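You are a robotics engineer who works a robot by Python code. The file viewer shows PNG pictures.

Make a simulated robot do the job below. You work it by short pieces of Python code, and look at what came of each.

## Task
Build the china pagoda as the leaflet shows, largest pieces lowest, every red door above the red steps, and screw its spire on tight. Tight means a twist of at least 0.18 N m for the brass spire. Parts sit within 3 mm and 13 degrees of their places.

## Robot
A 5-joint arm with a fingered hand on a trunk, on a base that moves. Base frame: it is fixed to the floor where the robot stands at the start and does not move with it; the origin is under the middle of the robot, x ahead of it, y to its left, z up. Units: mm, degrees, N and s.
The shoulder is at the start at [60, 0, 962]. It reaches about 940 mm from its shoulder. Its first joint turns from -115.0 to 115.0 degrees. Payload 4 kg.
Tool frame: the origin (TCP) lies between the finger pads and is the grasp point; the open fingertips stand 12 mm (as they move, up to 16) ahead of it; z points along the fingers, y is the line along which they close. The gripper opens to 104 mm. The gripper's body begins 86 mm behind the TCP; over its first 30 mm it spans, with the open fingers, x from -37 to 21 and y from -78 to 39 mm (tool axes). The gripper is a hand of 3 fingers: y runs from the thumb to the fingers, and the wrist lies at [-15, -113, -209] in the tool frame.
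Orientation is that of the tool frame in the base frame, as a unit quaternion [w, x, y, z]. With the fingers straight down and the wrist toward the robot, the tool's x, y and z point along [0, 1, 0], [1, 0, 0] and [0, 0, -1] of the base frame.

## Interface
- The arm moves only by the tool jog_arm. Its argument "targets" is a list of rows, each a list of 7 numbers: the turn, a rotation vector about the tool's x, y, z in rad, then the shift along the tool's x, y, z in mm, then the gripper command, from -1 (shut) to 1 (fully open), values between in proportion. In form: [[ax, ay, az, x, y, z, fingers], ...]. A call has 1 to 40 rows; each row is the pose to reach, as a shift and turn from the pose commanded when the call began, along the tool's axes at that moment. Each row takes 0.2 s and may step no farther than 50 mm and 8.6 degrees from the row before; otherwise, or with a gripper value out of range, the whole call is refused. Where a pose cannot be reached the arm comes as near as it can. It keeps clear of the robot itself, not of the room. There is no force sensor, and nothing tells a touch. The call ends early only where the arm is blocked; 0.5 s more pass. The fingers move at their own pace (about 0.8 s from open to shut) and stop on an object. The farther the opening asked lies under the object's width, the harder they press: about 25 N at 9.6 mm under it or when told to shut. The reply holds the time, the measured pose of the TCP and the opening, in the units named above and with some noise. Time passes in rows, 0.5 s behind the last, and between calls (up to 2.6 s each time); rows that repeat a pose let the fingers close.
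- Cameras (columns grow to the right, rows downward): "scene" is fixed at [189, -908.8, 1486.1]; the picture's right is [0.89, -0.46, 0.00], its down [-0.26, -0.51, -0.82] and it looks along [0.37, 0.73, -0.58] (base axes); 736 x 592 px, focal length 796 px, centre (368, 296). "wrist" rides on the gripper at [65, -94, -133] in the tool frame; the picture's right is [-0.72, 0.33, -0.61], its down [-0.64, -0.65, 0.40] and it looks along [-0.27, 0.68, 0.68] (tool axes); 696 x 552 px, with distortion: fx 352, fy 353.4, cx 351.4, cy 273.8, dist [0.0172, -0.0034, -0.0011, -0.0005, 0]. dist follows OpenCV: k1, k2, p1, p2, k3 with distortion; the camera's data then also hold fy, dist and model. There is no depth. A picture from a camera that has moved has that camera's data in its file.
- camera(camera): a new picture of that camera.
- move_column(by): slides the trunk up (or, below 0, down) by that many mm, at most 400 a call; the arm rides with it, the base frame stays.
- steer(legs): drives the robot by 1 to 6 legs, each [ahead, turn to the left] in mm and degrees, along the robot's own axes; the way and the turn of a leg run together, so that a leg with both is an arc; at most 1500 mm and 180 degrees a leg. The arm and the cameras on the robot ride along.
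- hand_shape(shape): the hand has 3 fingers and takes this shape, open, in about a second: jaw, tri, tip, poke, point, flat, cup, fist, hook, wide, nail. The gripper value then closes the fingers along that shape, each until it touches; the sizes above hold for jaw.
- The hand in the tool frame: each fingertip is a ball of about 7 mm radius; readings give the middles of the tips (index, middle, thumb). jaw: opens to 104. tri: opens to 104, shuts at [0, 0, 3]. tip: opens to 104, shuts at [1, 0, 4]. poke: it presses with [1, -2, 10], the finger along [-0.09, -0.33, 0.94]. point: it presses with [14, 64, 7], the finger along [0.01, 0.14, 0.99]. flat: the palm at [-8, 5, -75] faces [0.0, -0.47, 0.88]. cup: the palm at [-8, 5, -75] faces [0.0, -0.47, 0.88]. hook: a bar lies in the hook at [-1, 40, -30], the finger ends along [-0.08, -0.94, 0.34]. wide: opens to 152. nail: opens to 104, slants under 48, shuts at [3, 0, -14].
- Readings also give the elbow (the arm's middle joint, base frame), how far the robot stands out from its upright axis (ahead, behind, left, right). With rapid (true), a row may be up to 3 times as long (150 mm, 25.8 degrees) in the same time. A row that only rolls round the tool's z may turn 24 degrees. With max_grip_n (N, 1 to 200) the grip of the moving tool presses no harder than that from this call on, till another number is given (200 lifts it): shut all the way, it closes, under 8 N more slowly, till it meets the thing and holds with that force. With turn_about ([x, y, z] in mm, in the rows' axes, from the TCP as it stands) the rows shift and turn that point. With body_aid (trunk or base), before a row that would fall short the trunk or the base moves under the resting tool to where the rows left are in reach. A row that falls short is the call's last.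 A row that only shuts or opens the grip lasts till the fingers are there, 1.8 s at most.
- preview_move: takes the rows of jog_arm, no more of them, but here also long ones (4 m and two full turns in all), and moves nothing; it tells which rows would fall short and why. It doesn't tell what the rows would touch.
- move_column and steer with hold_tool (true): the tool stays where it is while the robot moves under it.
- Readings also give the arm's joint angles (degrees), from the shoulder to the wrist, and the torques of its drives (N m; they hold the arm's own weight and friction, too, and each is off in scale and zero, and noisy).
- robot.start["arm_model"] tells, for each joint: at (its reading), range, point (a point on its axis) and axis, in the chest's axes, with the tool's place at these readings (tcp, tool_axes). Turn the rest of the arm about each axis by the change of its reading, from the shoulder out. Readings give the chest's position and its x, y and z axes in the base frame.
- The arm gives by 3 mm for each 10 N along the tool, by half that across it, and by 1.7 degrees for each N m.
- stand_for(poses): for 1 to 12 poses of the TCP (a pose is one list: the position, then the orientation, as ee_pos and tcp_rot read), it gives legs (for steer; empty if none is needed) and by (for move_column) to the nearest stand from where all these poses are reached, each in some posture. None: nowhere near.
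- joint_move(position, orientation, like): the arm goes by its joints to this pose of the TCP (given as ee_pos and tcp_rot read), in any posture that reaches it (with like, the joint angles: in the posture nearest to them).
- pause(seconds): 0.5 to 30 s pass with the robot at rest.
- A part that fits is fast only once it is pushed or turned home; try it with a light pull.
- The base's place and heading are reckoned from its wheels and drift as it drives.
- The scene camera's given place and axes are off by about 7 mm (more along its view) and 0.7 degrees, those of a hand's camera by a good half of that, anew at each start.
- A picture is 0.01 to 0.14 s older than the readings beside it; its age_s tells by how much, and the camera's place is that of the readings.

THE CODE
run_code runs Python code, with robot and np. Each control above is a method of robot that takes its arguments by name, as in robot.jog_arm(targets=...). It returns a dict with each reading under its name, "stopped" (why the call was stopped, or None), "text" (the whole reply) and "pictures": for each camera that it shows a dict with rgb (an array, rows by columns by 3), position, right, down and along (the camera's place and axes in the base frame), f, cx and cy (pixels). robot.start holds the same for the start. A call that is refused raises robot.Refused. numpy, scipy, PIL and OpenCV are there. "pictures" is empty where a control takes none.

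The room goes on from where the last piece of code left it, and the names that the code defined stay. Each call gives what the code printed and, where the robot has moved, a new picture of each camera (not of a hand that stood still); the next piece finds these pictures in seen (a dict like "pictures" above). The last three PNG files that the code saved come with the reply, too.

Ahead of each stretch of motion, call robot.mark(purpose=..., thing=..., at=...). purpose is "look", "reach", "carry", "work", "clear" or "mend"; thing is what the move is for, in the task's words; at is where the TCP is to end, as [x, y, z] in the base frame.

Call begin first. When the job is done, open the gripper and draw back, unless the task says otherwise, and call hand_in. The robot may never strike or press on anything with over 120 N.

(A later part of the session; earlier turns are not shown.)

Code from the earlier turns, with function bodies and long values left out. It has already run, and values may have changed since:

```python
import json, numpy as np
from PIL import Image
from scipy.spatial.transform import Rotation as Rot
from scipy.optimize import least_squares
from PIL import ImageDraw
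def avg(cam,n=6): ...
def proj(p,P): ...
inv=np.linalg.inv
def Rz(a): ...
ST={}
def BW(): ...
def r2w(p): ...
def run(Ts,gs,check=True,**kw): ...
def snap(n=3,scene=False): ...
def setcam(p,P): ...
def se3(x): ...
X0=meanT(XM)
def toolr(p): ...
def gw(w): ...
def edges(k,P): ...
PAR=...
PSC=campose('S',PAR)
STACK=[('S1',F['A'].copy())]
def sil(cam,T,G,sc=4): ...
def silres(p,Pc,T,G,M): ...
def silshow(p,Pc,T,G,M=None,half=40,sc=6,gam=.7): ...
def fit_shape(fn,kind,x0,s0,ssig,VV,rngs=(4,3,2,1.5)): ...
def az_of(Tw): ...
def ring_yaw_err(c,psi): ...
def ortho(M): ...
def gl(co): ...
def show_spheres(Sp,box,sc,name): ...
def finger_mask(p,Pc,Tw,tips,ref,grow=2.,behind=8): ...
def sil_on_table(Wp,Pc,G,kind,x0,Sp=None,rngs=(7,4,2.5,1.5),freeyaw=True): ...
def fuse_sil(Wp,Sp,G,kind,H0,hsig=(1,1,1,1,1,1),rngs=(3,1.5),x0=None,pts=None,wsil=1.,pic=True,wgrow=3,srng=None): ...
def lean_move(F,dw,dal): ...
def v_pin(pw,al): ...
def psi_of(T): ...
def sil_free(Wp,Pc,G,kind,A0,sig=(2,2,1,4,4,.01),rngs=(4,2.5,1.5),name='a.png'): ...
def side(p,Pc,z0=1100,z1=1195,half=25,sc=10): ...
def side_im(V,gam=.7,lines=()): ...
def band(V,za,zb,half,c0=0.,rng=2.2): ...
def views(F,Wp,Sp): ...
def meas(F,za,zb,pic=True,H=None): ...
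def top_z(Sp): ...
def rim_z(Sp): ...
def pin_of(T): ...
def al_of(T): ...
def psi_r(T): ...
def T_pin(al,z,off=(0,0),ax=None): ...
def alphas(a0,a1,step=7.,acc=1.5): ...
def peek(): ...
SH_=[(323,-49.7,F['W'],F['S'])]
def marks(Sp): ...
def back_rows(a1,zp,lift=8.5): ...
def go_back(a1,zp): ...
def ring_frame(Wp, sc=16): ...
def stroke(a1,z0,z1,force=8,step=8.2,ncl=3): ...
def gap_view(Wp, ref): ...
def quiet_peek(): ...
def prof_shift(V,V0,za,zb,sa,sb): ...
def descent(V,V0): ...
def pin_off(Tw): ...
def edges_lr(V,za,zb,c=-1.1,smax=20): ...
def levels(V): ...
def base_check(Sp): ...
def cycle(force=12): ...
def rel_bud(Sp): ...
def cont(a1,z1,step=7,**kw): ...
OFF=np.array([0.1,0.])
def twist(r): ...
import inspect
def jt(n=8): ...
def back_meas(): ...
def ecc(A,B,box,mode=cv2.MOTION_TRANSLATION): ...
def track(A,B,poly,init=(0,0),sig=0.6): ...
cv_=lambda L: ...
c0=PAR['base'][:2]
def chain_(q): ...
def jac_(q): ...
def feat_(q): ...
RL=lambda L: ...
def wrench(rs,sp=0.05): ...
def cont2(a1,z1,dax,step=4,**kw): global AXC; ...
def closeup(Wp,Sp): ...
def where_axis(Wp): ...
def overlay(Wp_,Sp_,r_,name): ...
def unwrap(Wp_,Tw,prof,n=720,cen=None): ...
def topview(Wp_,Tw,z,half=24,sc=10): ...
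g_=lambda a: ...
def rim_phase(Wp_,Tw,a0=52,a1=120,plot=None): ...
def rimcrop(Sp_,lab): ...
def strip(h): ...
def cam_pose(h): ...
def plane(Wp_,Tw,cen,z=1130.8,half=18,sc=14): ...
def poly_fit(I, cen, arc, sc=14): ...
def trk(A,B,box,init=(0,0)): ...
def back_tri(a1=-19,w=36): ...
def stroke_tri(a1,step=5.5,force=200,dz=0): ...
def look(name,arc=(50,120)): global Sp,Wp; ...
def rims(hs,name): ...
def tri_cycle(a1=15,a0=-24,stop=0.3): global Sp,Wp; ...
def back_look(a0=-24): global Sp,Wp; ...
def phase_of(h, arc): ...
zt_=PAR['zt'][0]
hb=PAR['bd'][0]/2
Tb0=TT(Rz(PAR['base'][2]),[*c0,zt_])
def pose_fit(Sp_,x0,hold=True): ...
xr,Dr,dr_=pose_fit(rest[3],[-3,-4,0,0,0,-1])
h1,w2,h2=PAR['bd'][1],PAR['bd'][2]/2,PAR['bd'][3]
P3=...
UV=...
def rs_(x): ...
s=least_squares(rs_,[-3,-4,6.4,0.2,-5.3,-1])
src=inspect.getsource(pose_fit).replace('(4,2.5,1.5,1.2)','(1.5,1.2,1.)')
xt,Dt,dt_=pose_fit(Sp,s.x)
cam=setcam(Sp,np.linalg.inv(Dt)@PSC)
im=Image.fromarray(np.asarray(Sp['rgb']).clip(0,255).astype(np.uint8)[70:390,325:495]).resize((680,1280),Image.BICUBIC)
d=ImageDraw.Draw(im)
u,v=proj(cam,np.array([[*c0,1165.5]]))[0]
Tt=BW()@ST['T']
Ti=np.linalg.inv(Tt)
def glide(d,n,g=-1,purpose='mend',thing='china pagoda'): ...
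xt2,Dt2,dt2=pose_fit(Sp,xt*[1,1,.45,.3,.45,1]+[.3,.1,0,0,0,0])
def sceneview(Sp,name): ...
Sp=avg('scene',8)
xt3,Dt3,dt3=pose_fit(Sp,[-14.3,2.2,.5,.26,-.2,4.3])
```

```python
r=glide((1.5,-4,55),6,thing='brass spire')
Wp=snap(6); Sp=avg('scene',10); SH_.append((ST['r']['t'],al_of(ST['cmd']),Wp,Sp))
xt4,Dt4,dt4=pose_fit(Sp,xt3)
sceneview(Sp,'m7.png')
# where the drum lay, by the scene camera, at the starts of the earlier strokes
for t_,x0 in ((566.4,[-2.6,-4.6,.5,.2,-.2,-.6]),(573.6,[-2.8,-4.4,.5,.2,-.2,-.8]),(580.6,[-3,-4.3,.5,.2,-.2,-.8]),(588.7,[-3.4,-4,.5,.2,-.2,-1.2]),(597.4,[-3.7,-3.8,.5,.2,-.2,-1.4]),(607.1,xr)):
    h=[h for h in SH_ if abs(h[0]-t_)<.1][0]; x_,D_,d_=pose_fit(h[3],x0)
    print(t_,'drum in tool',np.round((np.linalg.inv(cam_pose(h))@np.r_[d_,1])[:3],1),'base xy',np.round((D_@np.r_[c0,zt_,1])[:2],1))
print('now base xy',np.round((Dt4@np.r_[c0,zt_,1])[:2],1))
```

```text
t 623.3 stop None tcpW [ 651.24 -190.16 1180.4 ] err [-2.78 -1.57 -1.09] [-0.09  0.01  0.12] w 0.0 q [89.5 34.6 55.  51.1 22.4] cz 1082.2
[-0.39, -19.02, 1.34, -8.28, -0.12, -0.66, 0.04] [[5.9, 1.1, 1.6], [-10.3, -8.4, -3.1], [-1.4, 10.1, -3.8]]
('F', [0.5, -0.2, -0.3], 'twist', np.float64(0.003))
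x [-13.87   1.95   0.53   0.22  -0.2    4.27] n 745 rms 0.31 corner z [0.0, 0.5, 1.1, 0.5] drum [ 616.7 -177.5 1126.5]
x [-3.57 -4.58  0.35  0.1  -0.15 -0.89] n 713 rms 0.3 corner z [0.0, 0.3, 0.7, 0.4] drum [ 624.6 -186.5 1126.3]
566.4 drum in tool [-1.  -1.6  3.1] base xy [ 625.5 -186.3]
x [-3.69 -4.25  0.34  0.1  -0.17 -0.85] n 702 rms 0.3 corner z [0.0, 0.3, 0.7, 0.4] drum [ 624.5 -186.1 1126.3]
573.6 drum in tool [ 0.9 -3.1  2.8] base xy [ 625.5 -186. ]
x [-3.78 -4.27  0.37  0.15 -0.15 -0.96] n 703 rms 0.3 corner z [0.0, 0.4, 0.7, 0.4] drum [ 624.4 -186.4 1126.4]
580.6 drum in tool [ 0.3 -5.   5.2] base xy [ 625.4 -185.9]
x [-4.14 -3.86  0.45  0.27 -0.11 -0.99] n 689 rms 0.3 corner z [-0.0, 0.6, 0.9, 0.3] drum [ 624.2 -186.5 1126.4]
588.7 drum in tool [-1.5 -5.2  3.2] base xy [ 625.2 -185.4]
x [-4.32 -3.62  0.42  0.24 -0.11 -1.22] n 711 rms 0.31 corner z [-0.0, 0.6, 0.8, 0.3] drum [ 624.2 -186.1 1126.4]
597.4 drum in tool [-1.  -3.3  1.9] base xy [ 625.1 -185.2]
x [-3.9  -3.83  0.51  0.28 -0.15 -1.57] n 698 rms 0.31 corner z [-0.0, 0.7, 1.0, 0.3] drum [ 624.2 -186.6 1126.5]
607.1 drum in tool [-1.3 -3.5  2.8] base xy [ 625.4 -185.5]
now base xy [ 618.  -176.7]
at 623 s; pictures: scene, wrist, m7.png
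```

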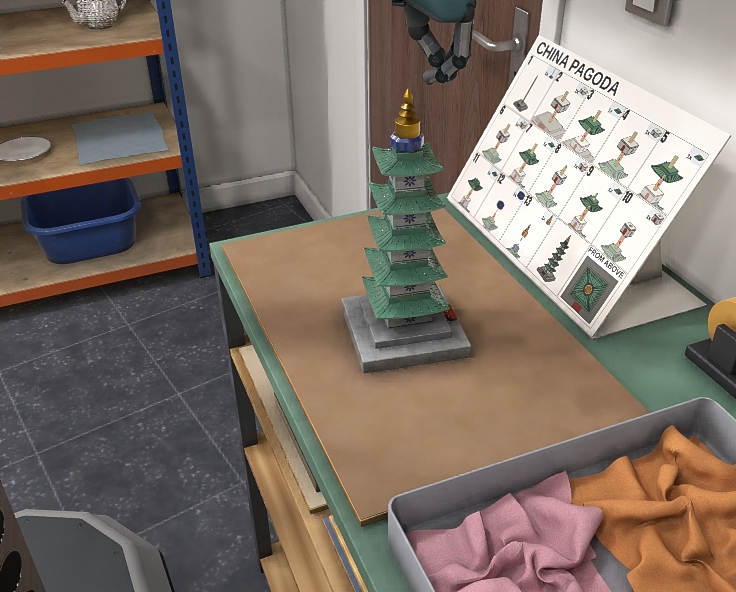

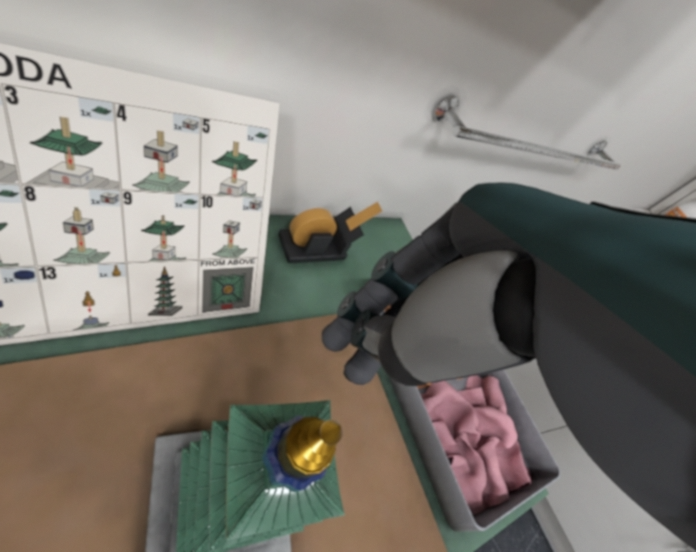

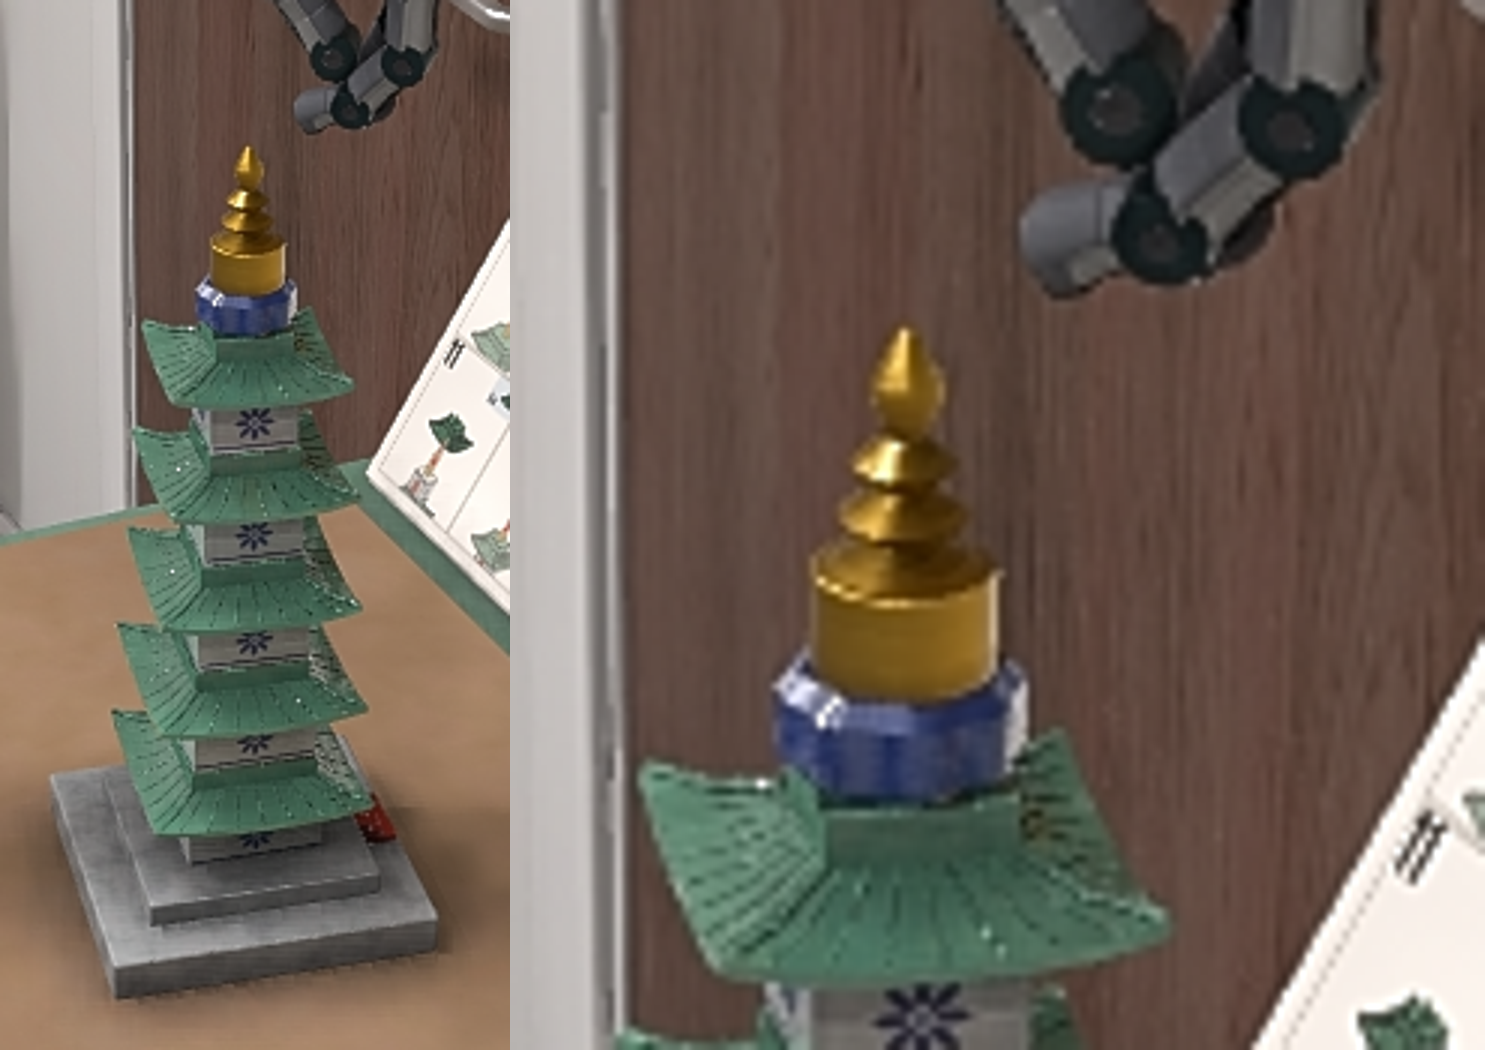

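```python
import inspect
Sp=avg('scene',8); x_,D_,drum_=pose_fit(Sp,xt4)
sceneview(Sp,'s_now.png')
Wn=snap(4)
Image.fromarray(Wn['rgb'].clip(0,255).astype(np.uint8)).resize((1392,1104),Image.BICUBIC).save('w_now.png')
print(type(SH_),len(SH_))
for h in SH_[-22:]:
    print([type(a).__name__ for a in h], h[0] if np.ndim(h[0])==0 else '', )
print(ST['r']['text'])
print(pin_of(ST['cmd']),al_of(ST['cmd']),psi_of(ST['cmd']))
```

```text
x [-13.85   1.94   0.53   0.22  -0.21   4.24] n 745 rms 0.31 corner z [0.0, 0.5, 1.1, 0.5] drum [ 616.6 -177.4 1126.5]
<class 'list'> 80
['float', 'float64', 'dict', 'dict'] 566.4
['float', 'float64', 'dict', 'dict'] 569.3
['float', 'float64', 'dict', 'dict'] 570.8
['float', 'float64', 'dict', 'dict'] 573.6
['float', 'float64', 'dict', 'dict'] 577.7
['float', 'float64', 'dict', 'dict'] 580.6
['float', 'float64', 'dict', 'dict'] 583.6
['float', 'float64', 'dict', 'dict'] 584.8
['float', 'float64', 'dict', 'dict'] 586.0
['float', 'float64', 'dict', 'dict'] 588.7
['float', 'float64', 'dict', 'dict'] 591.7
['float', 'float64', 'dict', 'dict'] 593.1
['float', 'float64', 'dict', 'dict'] 594.4
['float', 'float64', 'dict', 'dict'] 597.4
['float', 'float64', 'dict', 'dict'] 600.8
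['float', 'float64', 'dict', 'dict'] 603.5
['float', 'float64', 'dict', 'dict'] 607.1
['float', 'float64', 'dict', 'dict'] 610.9
['float', 'float64', 'dict', 'dict'] 612.9
['float', 'float64', 'dict', 'dict'] 614.6
['float', 'float64', 'dict', 'dict'] 616.4
['float', 'float64', 'dict', 'dict'] 623.3
t: 623.3
ee_pos: [633.9, -135.5, 1180.4]
tcp_rot: [-0.046, 0.918, 0.378, 0.113]
width: 0.0
shape: tri
fingertips: [[5.9, 1.1, 1.6], [-10.3, -8.4, -3.1], [-1.4, 10.1, -3.8]]
joint angles: [89.5, 34.6, 0.0, 55.0, 0.0, 51.1, 22.4]
joint torques: [-0.39, -19.02, 1.34, -8.28, -0.12, -0.66, 0.04]
elbow: [192.4, 65.2, 1340.6]
joints allow a turn about the tool's z of: [0.0, 0.0]
trunk travel left (down, up): [-595.0, 395.0]
robot x, y, heading: [-31.5, 117.1, 62.0]
stands out: [286.0, 286.0, 326.0, 742.0]
chest position: [-32.1, 113.1, 1082.2]
chest axes: [[0.4684, 0.8835, 0.0], [-0.8835, 0.4684, 0.0001], [0.0001, -0.0001, 1.0]]
[  96.57 -704.7  1180.4 ] 14.000000000000032 -48.753868175588735
at 623 s; pictures: s_now.png, w_now.png
```

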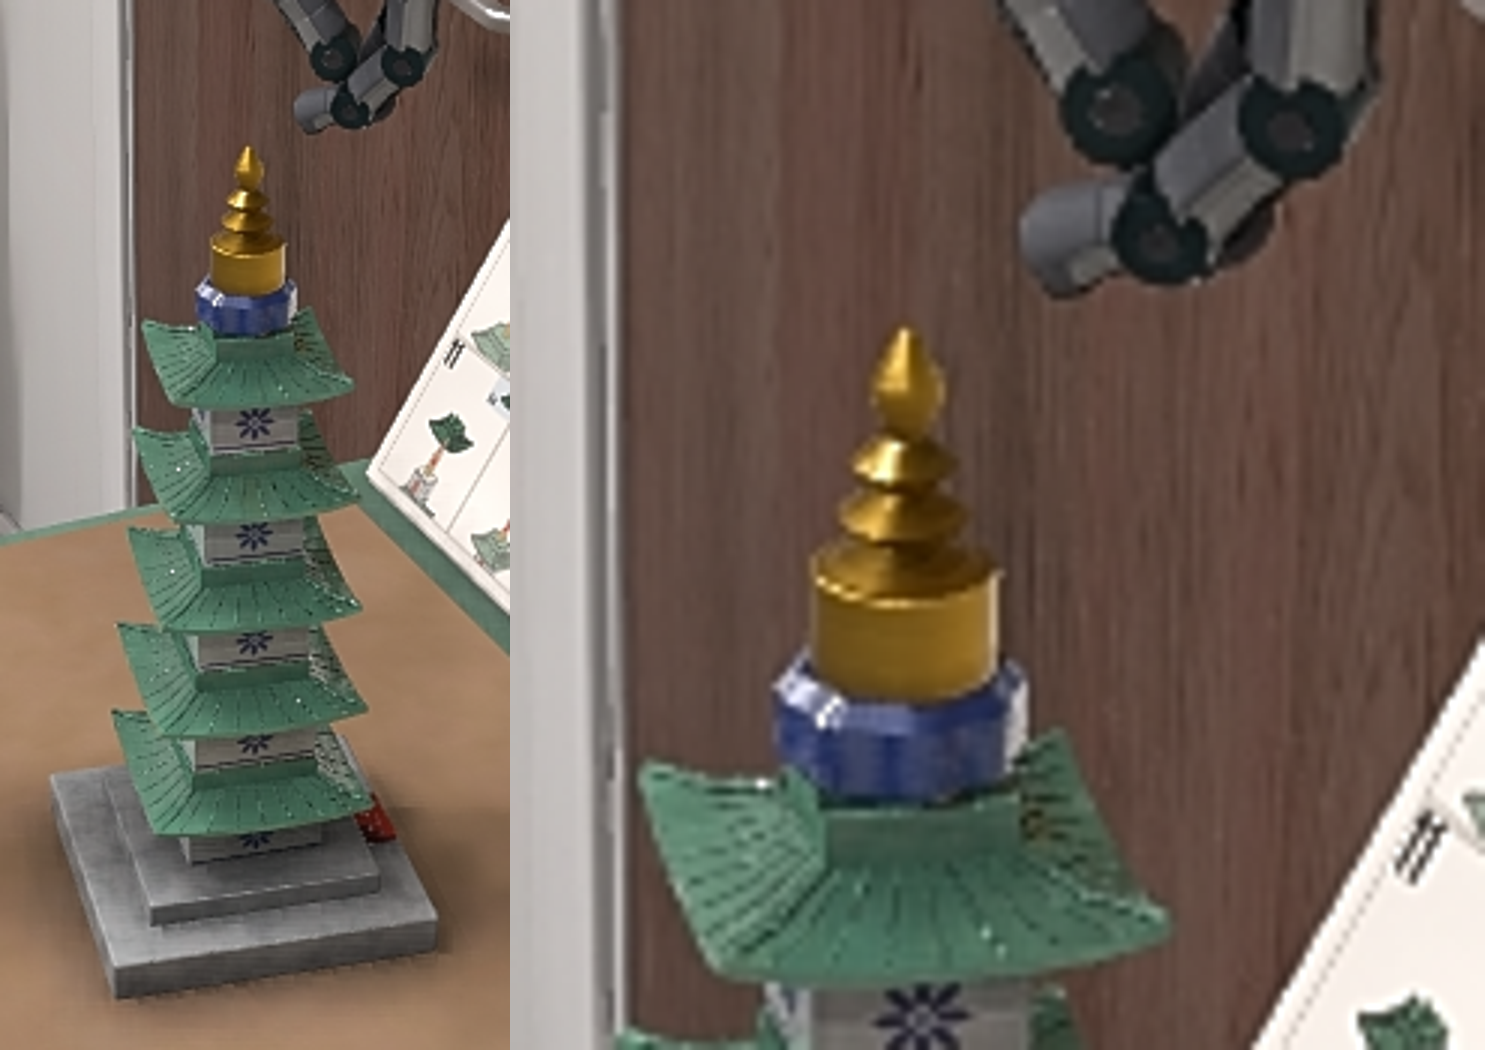

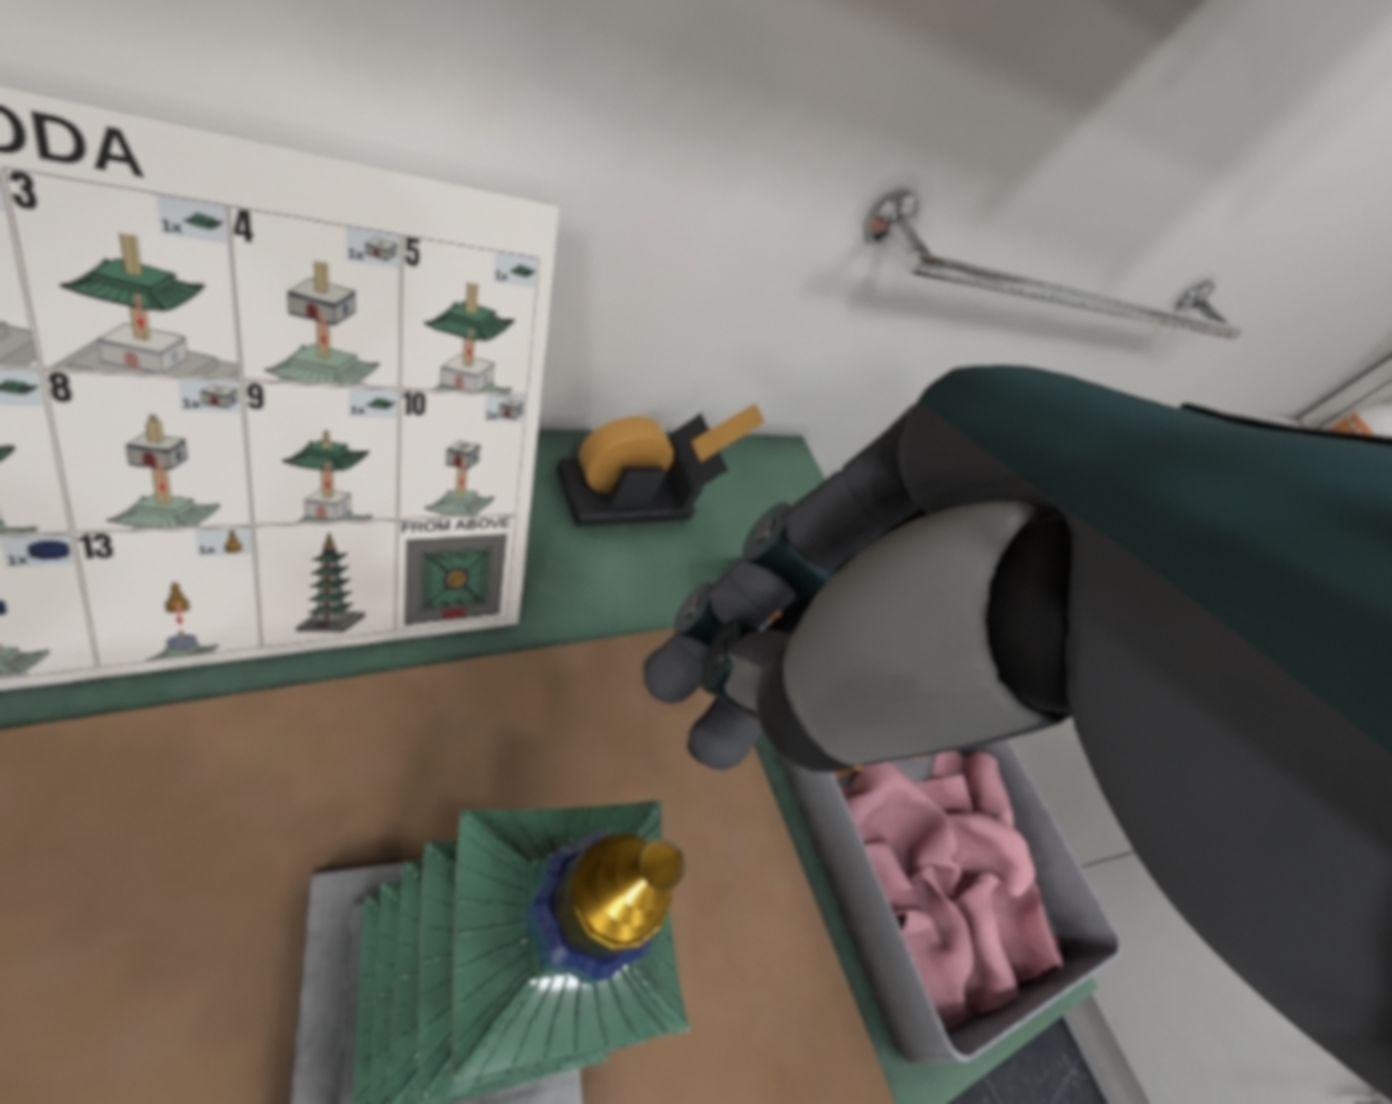

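```python
for h in SH_[-42:]:
    p=h[2]; 
    print(h[0],round(float(h[1]),1),'pin',np.round(pin_of(p['cmd']),1),'al',round(al_of(p['cmd']),1),'tips',np.round(p['tips'],1).tolist())
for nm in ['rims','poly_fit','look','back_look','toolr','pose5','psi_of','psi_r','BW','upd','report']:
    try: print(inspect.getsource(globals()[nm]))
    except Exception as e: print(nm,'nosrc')
```

```text
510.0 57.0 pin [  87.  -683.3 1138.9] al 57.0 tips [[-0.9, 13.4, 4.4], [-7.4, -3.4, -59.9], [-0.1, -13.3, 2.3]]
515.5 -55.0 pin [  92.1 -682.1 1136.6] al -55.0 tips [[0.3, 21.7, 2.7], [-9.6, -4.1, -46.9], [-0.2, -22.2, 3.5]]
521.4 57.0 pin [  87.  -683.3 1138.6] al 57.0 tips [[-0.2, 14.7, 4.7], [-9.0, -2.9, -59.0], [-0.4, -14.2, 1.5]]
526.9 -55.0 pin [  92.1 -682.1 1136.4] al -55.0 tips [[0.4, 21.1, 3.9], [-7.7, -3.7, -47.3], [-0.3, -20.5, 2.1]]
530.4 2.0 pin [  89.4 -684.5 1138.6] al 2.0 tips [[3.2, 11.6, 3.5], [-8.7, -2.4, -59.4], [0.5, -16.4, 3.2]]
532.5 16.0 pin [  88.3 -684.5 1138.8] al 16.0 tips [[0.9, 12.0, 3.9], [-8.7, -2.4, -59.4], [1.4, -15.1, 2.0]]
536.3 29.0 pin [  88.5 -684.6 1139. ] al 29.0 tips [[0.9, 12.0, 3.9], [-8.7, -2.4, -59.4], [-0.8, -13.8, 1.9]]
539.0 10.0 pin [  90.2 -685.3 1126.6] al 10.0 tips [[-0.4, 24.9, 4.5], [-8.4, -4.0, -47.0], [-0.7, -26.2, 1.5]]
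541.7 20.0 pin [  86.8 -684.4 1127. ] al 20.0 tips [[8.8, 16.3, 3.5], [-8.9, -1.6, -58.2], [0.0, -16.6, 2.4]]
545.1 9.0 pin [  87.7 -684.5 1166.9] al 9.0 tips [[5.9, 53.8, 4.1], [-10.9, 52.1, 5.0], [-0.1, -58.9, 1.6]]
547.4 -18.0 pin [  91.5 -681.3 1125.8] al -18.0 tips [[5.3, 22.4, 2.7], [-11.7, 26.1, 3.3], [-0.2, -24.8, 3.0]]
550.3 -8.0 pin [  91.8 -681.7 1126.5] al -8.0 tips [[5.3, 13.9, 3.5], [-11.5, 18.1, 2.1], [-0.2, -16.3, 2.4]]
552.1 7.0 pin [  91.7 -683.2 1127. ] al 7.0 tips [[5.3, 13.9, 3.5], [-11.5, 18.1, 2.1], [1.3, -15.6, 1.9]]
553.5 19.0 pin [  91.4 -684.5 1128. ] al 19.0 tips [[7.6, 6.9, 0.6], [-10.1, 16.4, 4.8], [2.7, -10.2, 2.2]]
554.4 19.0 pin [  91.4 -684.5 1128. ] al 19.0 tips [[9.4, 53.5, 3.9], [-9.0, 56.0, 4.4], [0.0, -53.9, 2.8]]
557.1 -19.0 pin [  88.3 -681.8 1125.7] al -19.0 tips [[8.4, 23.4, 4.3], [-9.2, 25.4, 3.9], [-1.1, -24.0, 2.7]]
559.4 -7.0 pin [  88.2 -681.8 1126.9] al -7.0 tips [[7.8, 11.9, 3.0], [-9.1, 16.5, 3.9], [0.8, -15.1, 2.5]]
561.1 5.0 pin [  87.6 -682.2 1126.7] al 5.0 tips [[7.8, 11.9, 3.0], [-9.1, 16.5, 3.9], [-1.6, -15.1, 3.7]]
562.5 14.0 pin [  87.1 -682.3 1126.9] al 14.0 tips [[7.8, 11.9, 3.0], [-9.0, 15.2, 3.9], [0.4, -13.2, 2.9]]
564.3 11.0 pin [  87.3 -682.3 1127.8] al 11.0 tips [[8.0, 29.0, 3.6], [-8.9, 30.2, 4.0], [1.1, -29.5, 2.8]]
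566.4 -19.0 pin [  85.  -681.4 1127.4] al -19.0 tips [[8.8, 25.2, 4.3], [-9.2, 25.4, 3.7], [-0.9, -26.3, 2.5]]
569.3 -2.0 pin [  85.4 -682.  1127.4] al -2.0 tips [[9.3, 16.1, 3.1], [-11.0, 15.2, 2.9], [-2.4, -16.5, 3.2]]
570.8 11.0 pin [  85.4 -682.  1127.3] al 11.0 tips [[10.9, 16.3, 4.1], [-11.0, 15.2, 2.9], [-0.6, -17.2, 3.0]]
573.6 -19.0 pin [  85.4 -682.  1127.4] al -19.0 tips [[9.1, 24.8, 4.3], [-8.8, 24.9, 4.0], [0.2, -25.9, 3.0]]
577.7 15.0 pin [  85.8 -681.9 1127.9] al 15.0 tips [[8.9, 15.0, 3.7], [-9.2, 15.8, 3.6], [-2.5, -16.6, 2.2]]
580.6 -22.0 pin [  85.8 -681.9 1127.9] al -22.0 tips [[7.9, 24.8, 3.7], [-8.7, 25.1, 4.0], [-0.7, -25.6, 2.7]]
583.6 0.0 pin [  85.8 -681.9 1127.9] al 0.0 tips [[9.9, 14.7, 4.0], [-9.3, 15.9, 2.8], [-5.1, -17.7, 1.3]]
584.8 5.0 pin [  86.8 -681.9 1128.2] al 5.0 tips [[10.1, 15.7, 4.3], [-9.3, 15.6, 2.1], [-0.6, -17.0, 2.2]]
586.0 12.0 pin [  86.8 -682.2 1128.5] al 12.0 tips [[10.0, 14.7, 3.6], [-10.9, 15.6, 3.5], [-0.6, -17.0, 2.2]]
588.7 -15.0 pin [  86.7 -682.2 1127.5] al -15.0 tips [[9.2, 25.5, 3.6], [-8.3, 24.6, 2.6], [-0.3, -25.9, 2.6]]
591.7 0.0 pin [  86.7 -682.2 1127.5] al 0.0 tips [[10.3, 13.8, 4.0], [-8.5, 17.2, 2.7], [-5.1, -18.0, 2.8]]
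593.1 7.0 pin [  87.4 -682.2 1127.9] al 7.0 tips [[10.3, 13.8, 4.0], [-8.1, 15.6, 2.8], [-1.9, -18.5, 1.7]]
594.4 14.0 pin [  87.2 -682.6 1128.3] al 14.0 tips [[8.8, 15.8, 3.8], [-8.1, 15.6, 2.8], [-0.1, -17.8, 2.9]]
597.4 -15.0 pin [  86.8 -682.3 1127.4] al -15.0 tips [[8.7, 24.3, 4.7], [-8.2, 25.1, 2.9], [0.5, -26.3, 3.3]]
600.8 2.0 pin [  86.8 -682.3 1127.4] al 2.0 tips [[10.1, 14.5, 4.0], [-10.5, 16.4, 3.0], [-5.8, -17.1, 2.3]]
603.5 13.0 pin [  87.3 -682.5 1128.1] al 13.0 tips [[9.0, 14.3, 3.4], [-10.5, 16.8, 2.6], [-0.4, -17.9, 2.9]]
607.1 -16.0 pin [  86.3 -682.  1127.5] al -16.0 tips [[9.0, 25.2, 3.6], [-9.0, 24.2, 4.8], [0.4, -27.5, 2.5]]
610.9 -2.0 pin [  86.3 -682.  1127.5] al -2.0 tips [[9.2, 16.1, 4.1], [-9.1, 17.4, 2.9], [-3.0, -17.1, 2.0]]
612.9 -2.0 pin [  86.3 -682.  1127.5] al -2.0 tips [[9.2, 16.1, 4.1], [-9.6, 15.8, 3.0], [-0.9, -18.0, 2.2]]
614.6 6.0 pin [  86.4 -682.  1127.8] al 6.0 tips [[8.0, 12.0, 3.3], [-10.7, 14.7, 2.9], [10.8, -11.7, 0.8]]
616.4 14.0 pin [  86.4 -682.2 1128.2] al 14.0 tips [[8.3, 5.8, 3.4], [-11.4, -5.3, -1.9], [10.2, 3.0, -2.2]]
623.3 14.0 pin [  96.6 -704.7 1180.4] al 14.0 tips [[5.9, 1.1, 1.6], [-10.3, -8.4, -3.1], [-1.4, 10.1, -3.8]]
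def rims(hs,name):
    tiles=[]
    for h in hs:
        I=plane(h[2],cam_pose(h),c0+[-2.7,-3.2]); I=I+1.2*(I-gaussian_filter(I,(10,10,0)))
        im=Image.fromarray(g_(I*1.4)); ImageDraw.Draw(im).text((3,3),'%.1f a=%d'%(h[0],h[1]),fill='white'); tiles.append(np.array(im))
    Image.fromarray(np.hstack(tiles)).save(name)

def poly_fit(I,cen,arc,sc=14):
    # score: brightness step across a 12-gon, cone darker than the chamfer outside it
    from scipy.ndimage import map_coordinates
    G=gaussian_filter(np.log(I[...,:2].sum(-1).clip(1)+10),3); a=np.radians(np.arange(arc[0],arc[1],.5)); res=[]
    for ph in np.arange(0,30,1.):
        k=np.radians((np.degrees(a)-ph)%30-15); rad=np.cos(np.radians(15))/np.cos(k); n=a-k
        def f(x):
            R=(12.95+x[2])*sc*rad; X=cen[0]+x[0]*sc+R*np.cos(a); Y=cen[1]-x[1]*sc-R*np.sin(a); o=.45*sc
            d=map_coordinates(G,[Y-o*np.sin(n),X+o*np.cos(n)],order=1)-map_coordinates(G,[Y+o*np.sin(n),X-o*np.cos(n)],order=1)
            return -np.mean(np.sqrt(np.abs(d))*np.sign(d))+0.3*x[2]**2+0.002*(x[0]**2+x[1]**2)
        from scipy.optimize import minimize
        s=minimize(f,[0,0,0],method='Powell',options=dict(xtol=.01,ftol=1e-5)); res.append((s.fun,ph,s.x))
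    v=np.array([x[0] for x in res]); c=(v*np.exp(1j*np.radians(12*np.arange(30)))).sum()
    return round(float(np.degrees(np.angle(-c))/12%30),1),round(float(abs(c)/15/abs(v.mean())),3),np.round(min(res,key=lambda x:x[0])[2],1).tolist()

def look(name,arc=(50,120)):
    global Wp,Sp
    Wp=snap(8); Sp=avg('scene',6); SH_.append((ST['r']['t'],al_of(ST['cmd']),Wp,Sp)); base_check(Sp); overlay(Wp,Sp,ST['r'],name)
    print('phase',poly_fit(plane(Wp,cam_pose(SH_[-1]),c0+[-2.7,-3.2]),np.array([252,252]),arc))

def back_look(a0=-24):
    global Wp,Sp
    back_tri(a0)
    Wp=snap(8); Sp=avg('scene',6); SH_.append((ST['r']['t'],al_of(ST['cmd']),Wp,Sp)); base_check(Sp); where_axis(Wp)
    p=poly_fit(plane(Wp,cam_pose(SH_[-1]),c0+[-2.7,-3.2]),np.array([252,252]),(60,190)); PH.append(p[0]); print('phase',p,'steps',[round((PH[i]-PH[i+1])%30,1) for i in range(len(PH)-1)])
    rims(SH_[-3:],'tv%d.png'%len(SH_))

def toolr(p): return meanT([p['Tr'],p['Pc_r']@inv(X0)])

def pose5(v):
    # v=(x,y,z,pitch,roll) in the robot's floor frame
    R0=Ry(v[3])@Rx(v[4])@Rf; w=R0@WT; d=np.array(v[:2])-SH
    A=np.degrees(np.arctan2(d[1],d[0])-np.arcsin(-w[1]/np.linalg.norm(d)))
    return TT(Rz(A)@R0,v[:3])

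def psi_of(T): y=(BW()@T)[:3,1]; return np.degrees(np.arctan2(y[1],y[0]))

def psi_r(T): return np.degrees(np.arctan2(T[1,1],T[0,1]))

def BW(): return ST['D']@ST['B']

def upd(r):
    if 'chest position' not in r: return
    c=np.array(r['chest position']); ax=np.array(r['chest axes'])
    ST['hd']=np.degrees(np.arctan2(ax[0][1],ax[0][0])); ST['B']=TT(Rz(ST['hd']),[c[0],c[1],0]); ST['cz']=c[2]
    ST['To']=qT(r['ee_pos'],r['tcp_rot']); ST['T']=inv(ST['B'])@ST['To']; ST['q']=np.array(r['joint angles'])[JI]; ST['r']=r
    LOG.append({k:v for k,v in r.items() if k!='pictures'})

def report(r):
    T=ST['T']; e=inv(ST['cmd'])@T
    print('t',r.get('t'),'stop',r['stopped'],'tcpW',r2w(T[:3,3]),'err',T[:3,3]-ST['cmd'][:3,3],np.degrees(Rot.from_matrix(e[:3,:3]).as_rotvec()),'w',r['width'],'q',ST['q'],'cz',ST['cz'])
at 623 s; pictures: none, as the robot has not moved
```

```python
Ht=[h for h in SH_ if abs(h[0]-573.6)<.05][0]
dd={}
for t in (566.4,573.6,580.6,588.7,597.4,607.1):
    h=[h for h in SH_ if abs(h[0]-t)<.05][0]
    x,D,dr=pose_fit(h[3],np.zeros(6)+np.r_[-4,-2,0,0,0,0]); 
    dr_r=(inv(BW())@np.r_[dr,1])[:3]
    print(t,'drum in robot frame',np.round(dr_r,1),'cmd pin',np.round(pin_of(h[2]['cmd']),1),'diff',np.round(pin_of(h[2]['cmd'])-dr_r,1),'meas pin',np.round(pin_of(h[2]['Tr']),1))
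print('now',np.round((inv(BW())@np.r_[drum_,1])[:3],1))
Image.fromarray(Ht[2]['rgb'].clip(0,255).astype(np.uint8)[250:450,220:440]).resize((1100,1000),Image.BICUBIC).save('tmpl.png')
```

```text
x [-3.57 -4.56  0.35  0.11 -0.15 -0.87] n 716 rms 0.3 corner z [0.0, 0.3, 0.7, 0.4] drum [ 624.6 -186.6 1126.4]
566.4 drum in robot frame [  81.4 -680.3 1126.4] cmd pin [  85.  -681.4 1127.4] diff [ 3.6 -1.1  1. ] meas pin [  84.9 -681.  1127.3]
x [-3.69 -4.24  0.34  0.09 -0.16 -0.84] n 703 rms 0.3 corner z [0.0, 0.2, 0.6, 0.4] drum [ 624.5 -186.1 1126.3]
573.6 drum in robot frame [  81.8 -680.  1126.3] cmd pin [  85.4 -682.  1127.4] diff [ 3.6 -2.   1.1] meas pin [  85.  -683.1 1127.2]
x [-3.77 -4.26  0.37  0.14 -0.15 -0.96] n 713 rms 0.3 corner z [0.0, 0.4, 0.7, 0.4] drum [ 624.4 -186.3 1126.4]
580.6 drum in robot frame [  81.5 -680.  1126.4] cmd pin [  85.8 -681.9 1127.9] diff [ 4.3 -1.9  1.5] meas pin [  85.9 -683.5 1128.8]
x [-4.13 -3.87  0.4   0.23 -0.1  -1.  ] n 689 rms 0.3 corner z [0.0, 0.6, 0.8, 0.2] drum [ 624.3 -186.4 1126.4]
588.7 drum in robot frame [  81.5 -679.9 1126.4] cmd pin [  86.7 -682.2 1127.5] diff [ 5.3 -2.2  1.1] meas pin [  86.  -684.5 1127. ]
x [-4.3  -3.62  0.39  0.22 -0.1  -1.21] n 705 rms 0.31 corner z [-0.0, 0.5, 0.8, 0.2] drum [ 624.2 -186.  1126.4]
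597.4 drum in robot frame [  81.7 -679.7 1126.4] cmd pin [  86.8 -682.3 1127.4] diff [ 5.1 -2.6  1. ] meas pin [  85.9 -682.4 1126. ]
x [-3.93 -3.81  0.48  0.26 -0.13 -1.53] n 700 rms 0.32 corner z [-0.0, 0.6, 1.0, 0.3] drum [ 624.3 -186.5 1126.5]
607.1 drum in robot frame [  81.3 -680.  1126.5] cmd pin [  86.3 -682.  1127.5] diff [ 5. -2.  1.] meas pin [  84.8 -683.2 1126.4]
now [  85.  -668.7 1126.5]
at 623 s; pictures: tmpl.png
```

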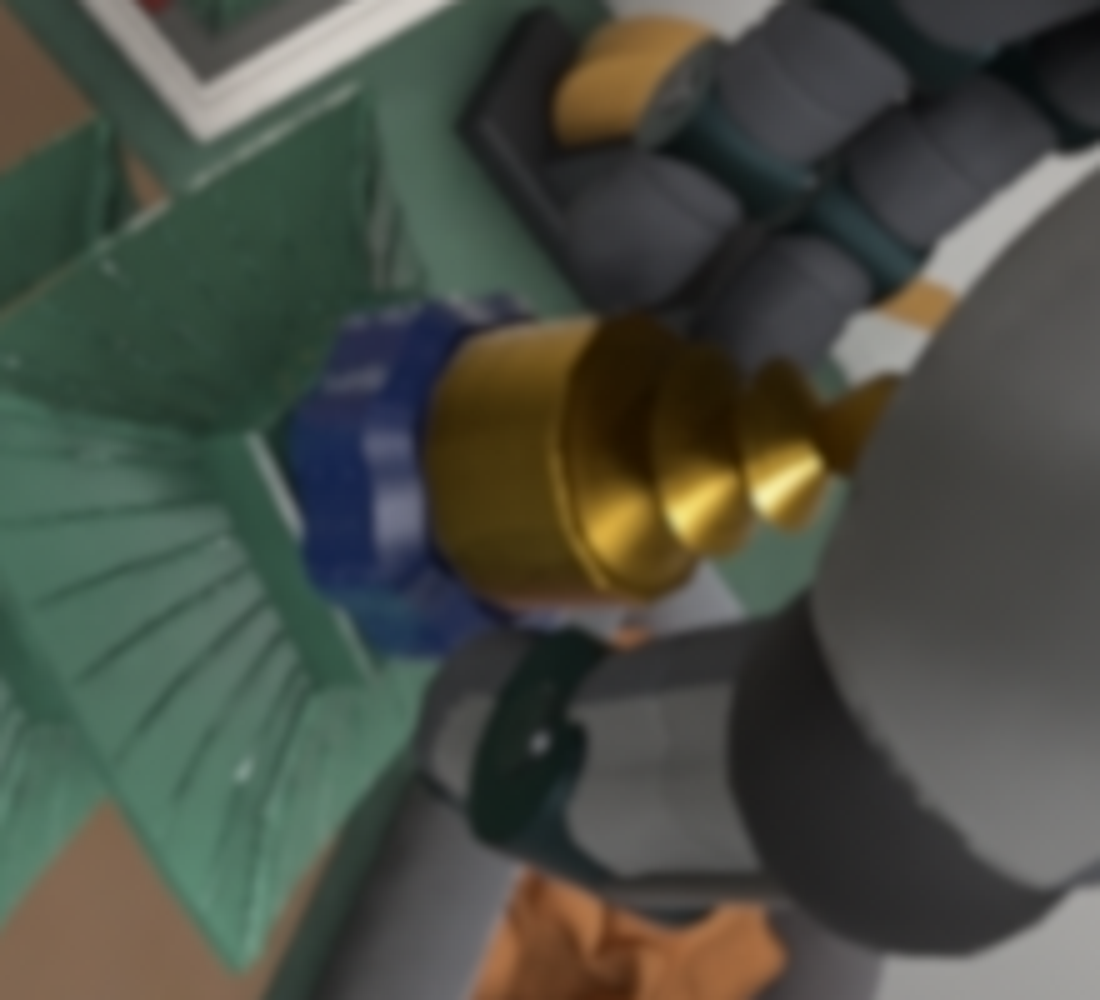

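```python
AXC=np.array([88.3,-670.4]); zd=1127.4
a0=al_of(ST['cmd']); p0=pin_of(ST['cmd'])
n=13; k=np.arange(1,n+1)/n
sm=lambda x:(lambda u:u*u*(3-2*u))(np.clip(x,0,1))
fxy=sm((k-.12)/.5); fa=np.clip((k-.05)/.8,0,1); fa=.5*fa+.5*sm(fa); fz=sm((k-.48)/.52); up=4*np.sin(np.pi*np.clip(k/.6,0,1))
Ts=[T_pin(a0+(-19-a0)*fa[i],p0[2]+up[i]+(zd-p0[2])*fz[i],OFF,ax=p0[:2]+(AXC-p0[:2])*fxy[i]) for i in range(n)]
ws=[54]*8+[51,48,45,42,40]
prev=ST['cmd']
for T,w in zip(Ts,ws):
    e=inv(prev)@T; print(np.round(pin_of(T),1),round(al_of(T),1),w,round(np.degrees(Rot.from_matrix(e[:3,:3]).magnitude()),1),round(np.linalg.norm(e[:3,3]),1)); prev=T
```

```text
[  96.5 -704.8 1182. ] 13.4 54 1.0 1.6
[  96.4 -704.3 1183.3] 11.1 54 3.7 1.4
[  95.5 -700.5 1184.1] 8.1 54 4.8 4.0
[  93.9 -693.9 1184.4] 4.7 54 5.8 6.6
[  92.1 -686.1 1184. ] 0.9 54 6.4 7.9
[  90.3 -678.7 1183.1] -3.1 54 6.7 7.6
[  88.9 -672.9 1179.8] -7.0 54 6.6 6.6
[  88.3 -670.5 1171.5] -10.7 54 6.2 8.6
[  88.3 -670.5 1161.1] -14.1 51 5.4 10.3
[  88.3 -670.5 1149.4] -16.9 48 4.4 11.6
[  88.3 -670.5 1138.6] -18.9 45 3.2 10.8
[  88.3 -670.5 1130.5] -19.0 42 0.1 8.0
[  88.3 -670.5 1127.4] -19.0 40 0.0 3.1
at 623 s; pictures: none, as the robot has not moved
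```

```python
robot.mark(purpose='reach',thing='brass spire',at=np.round(r2w(Ts[-1][:3,3])).tolist())
r=run(Ts,[gw(w) for w in ws]); print(r['joint torques'],r['fingertips']); print(wrench([r]))
Wp=snap(8); Sp=avg('scene',6); SH_.append((ST['r']['t'],al_of(ST['cmd']),Wp,Sp))
x_,D_,dr=pose_fit(Sp,xt4)
def crop(P): return np.array(Image.fromarray(P['rgb'].clip(0,255).astype(np.uint8)[270:410,270:420]).resize((750,700),Image.BICUBIC))
Image.fromarray(np.hstack([crop(Ht[2]),crop(Wp)])).save('cmp1.png')
print('shift px drum',trk(Ht[2],Wp,(325,318,362,366)),'upper',trk(Ht[2],Wp,(345,325,385,358)))
print('meas pin',pin_of(Wp['Tr']),pin_of(toolr(Wp)),'tmpl',pin_of(Ht[2]['Tr']),pin_of(toolr(Ht[2])))
```

```text
t 626.2 stop None tcpW [ 619.08 -180.59 1127.8 ] err [-3.49 -2.37 -1.51] [ 0.26  0.03 -0.03] w 39.2 q [ 87.5  27.9  73.4  37.8 -29.8] cz 1082.2
[-0.22, -17.73, 1.3, -8.22, -0.14, -0.58, 0.06] [[9.0, 26.9, 4.5], [-9.1, 27.1, 4.0], [-0.7, -27.0, 2.5]]
('F', [0.3, 0.0, -0.3], 'twist', np.float64(0.001), '+-', np.float64(0.062), 'piv', np.float64(0.0), np.float64(0.0), 'd', [-0.21, 0.24, 0.16, 0.04, 0.01], 'row7', [0.039, 0.004, -0.002, 0.756, 0.601, -0.26])
x [-13.85   2.     0.54   0.24  -0.2    4.25] n 759 rms 0.31 corner z [-0.0, 0.6, 1.1, 0.5] drum [ 616.7 -177.5 1126.5]
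shift px drum [-1.55 -3.46] upper [-1.42 -3.44]
meas pin [  84.85 -672.85 1125.89] [  84.5  -672.59 1126.19] tmpl [  85.02 -683.11 1127.19] [  84.4  -683.1  1127.32]
at 626 s; pictures: scene, wrist, cmp1.png
```

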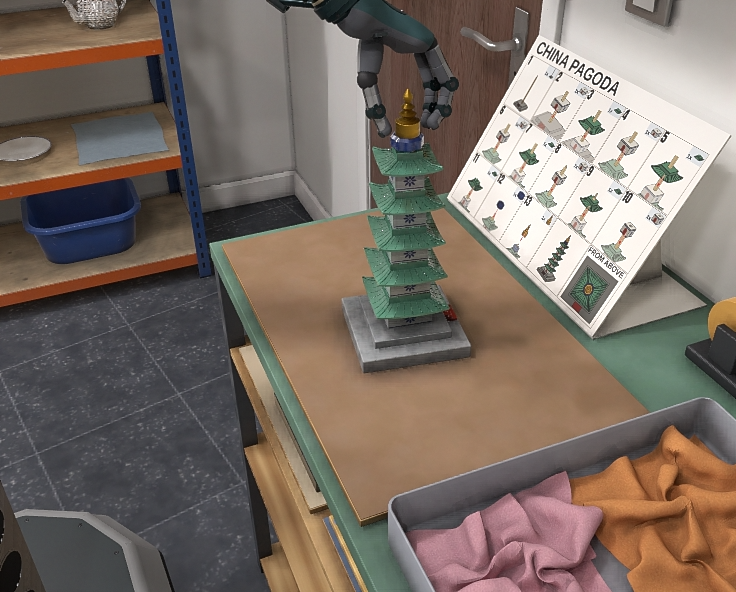

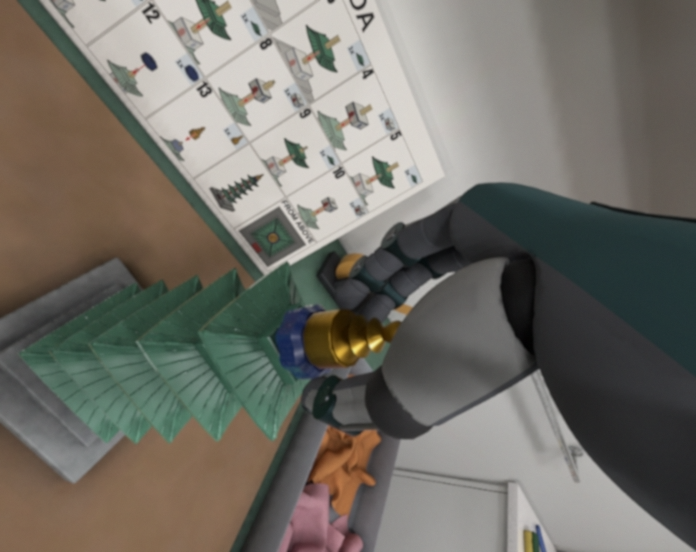

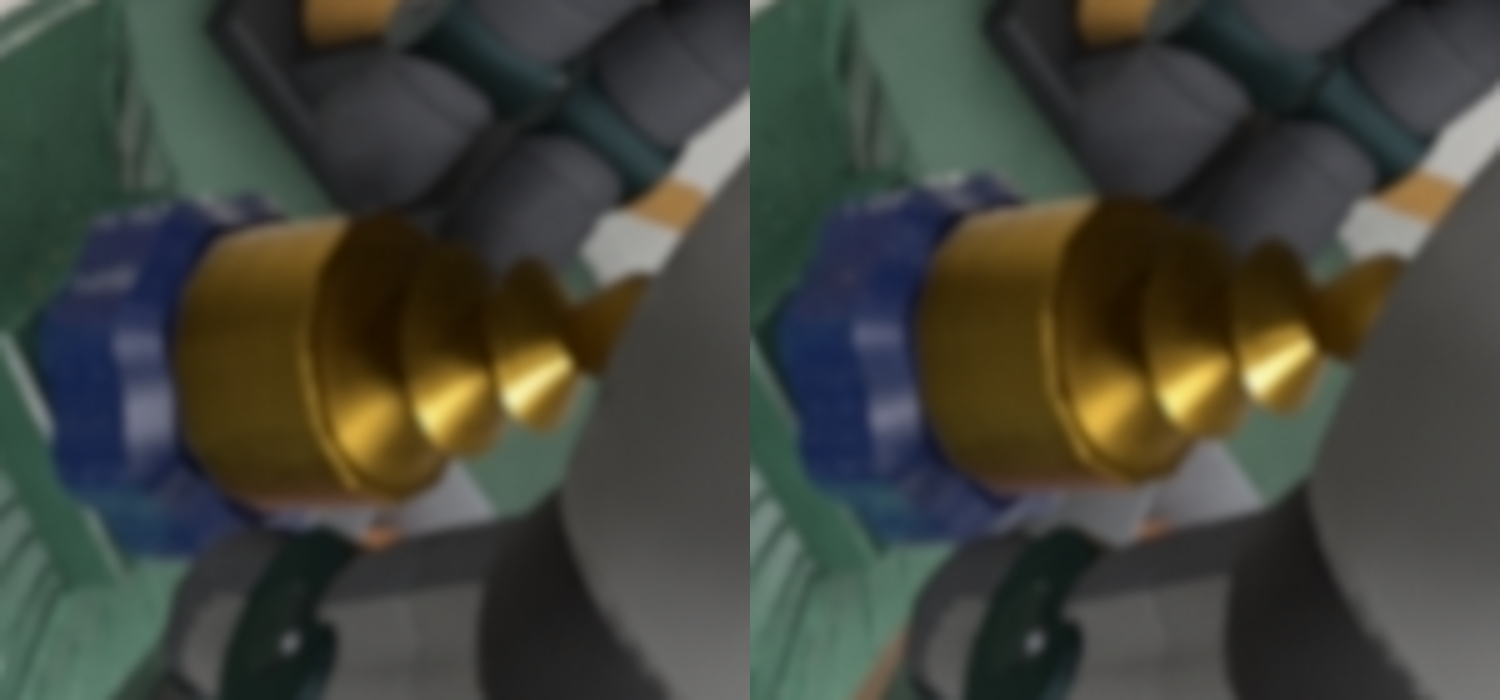

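```python
Wq=snap(8)
print('shift px drum',trk(Ht[2],Wq,(325,318,362,366),init=(-1,-3)),'upper',trk(Ht[2],Wq,(345,325,385,358),init=(-1,-3)))
print('cam-based pin',pin_of(Wq['Pc_r']@inv(X0)),'before',pin_of(Wp['Pc_r']@inv(X0)),'tmpl',pin_of(Ht[2]['Pc_r']@inv(X0)))
rr=robot.camera(camera='wrist'); print({k:v for k,v in rr.items() if k not in('pictures',)})
for t in (566.4,573.6,580.6,588.7,597.4,607.1):
    h=[h for h in SH_ if abs(h[0]-t)<.05][0]
    print(t,'cmd',np.round(pin_of(h[2]['cmd']),1),'Tr',np.round(pin_of(h[2]['Tr']),1),'cam',np.round(pin_of(h[2]['Pc_r']@inv(X0)),1))
h=[h for h in SH_ if abs(h[0]-566.4)<.05][0]; print('566 vs 573',trk(Ht[2],h[2],(325,318,362,366)))
```

```text
shift px drum [-1.55 -3.45] upper [-1.42 -3.43]
cam-based pin [  84.14 -672.32 1126.49] before [  84.14 -672.32 1126.49] tmpl [  83.78 -683.09 1127.46]
{'stopped': None, 'text': 'taken', 'taken': ''}
566.4 cmd [  85.  -681.4 1127.4] Tr [  84.9 -681.  1127.3] cam [  85.3 -681.6 1126.9]
573.6 cmd [  85.4 -682.  1127.4] Tr [  85.  -683.1 1127.2] cam [  83.8 -683.1 1127.5]
580.6 cmd [  85.8 -681.9 1127.9] Tr [  85.9 -683.5 1128.8] cam [  87.  -684.5 1129.8]
588.7 cmd [  86.7 -682.2 1127.5] Tr [  86.  -684.5 1127. ] cam [  87.1 -684.3 1127.7]
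597.4 cmd [  86.8 -682.3 1127.4] Tr [  85.9 -682.4 1126. ] cam [  85.1 -683.  1126.3]
607.1 cmd [  86.3 -682.  1127.5] Tr [  84.8 -683.2 1126.4] cam [  86.6 -682.7 1127.6]
566 vs 573 [ 3.02 -1.78]
at 626 s; pictures: none, as the robot has not moved
```

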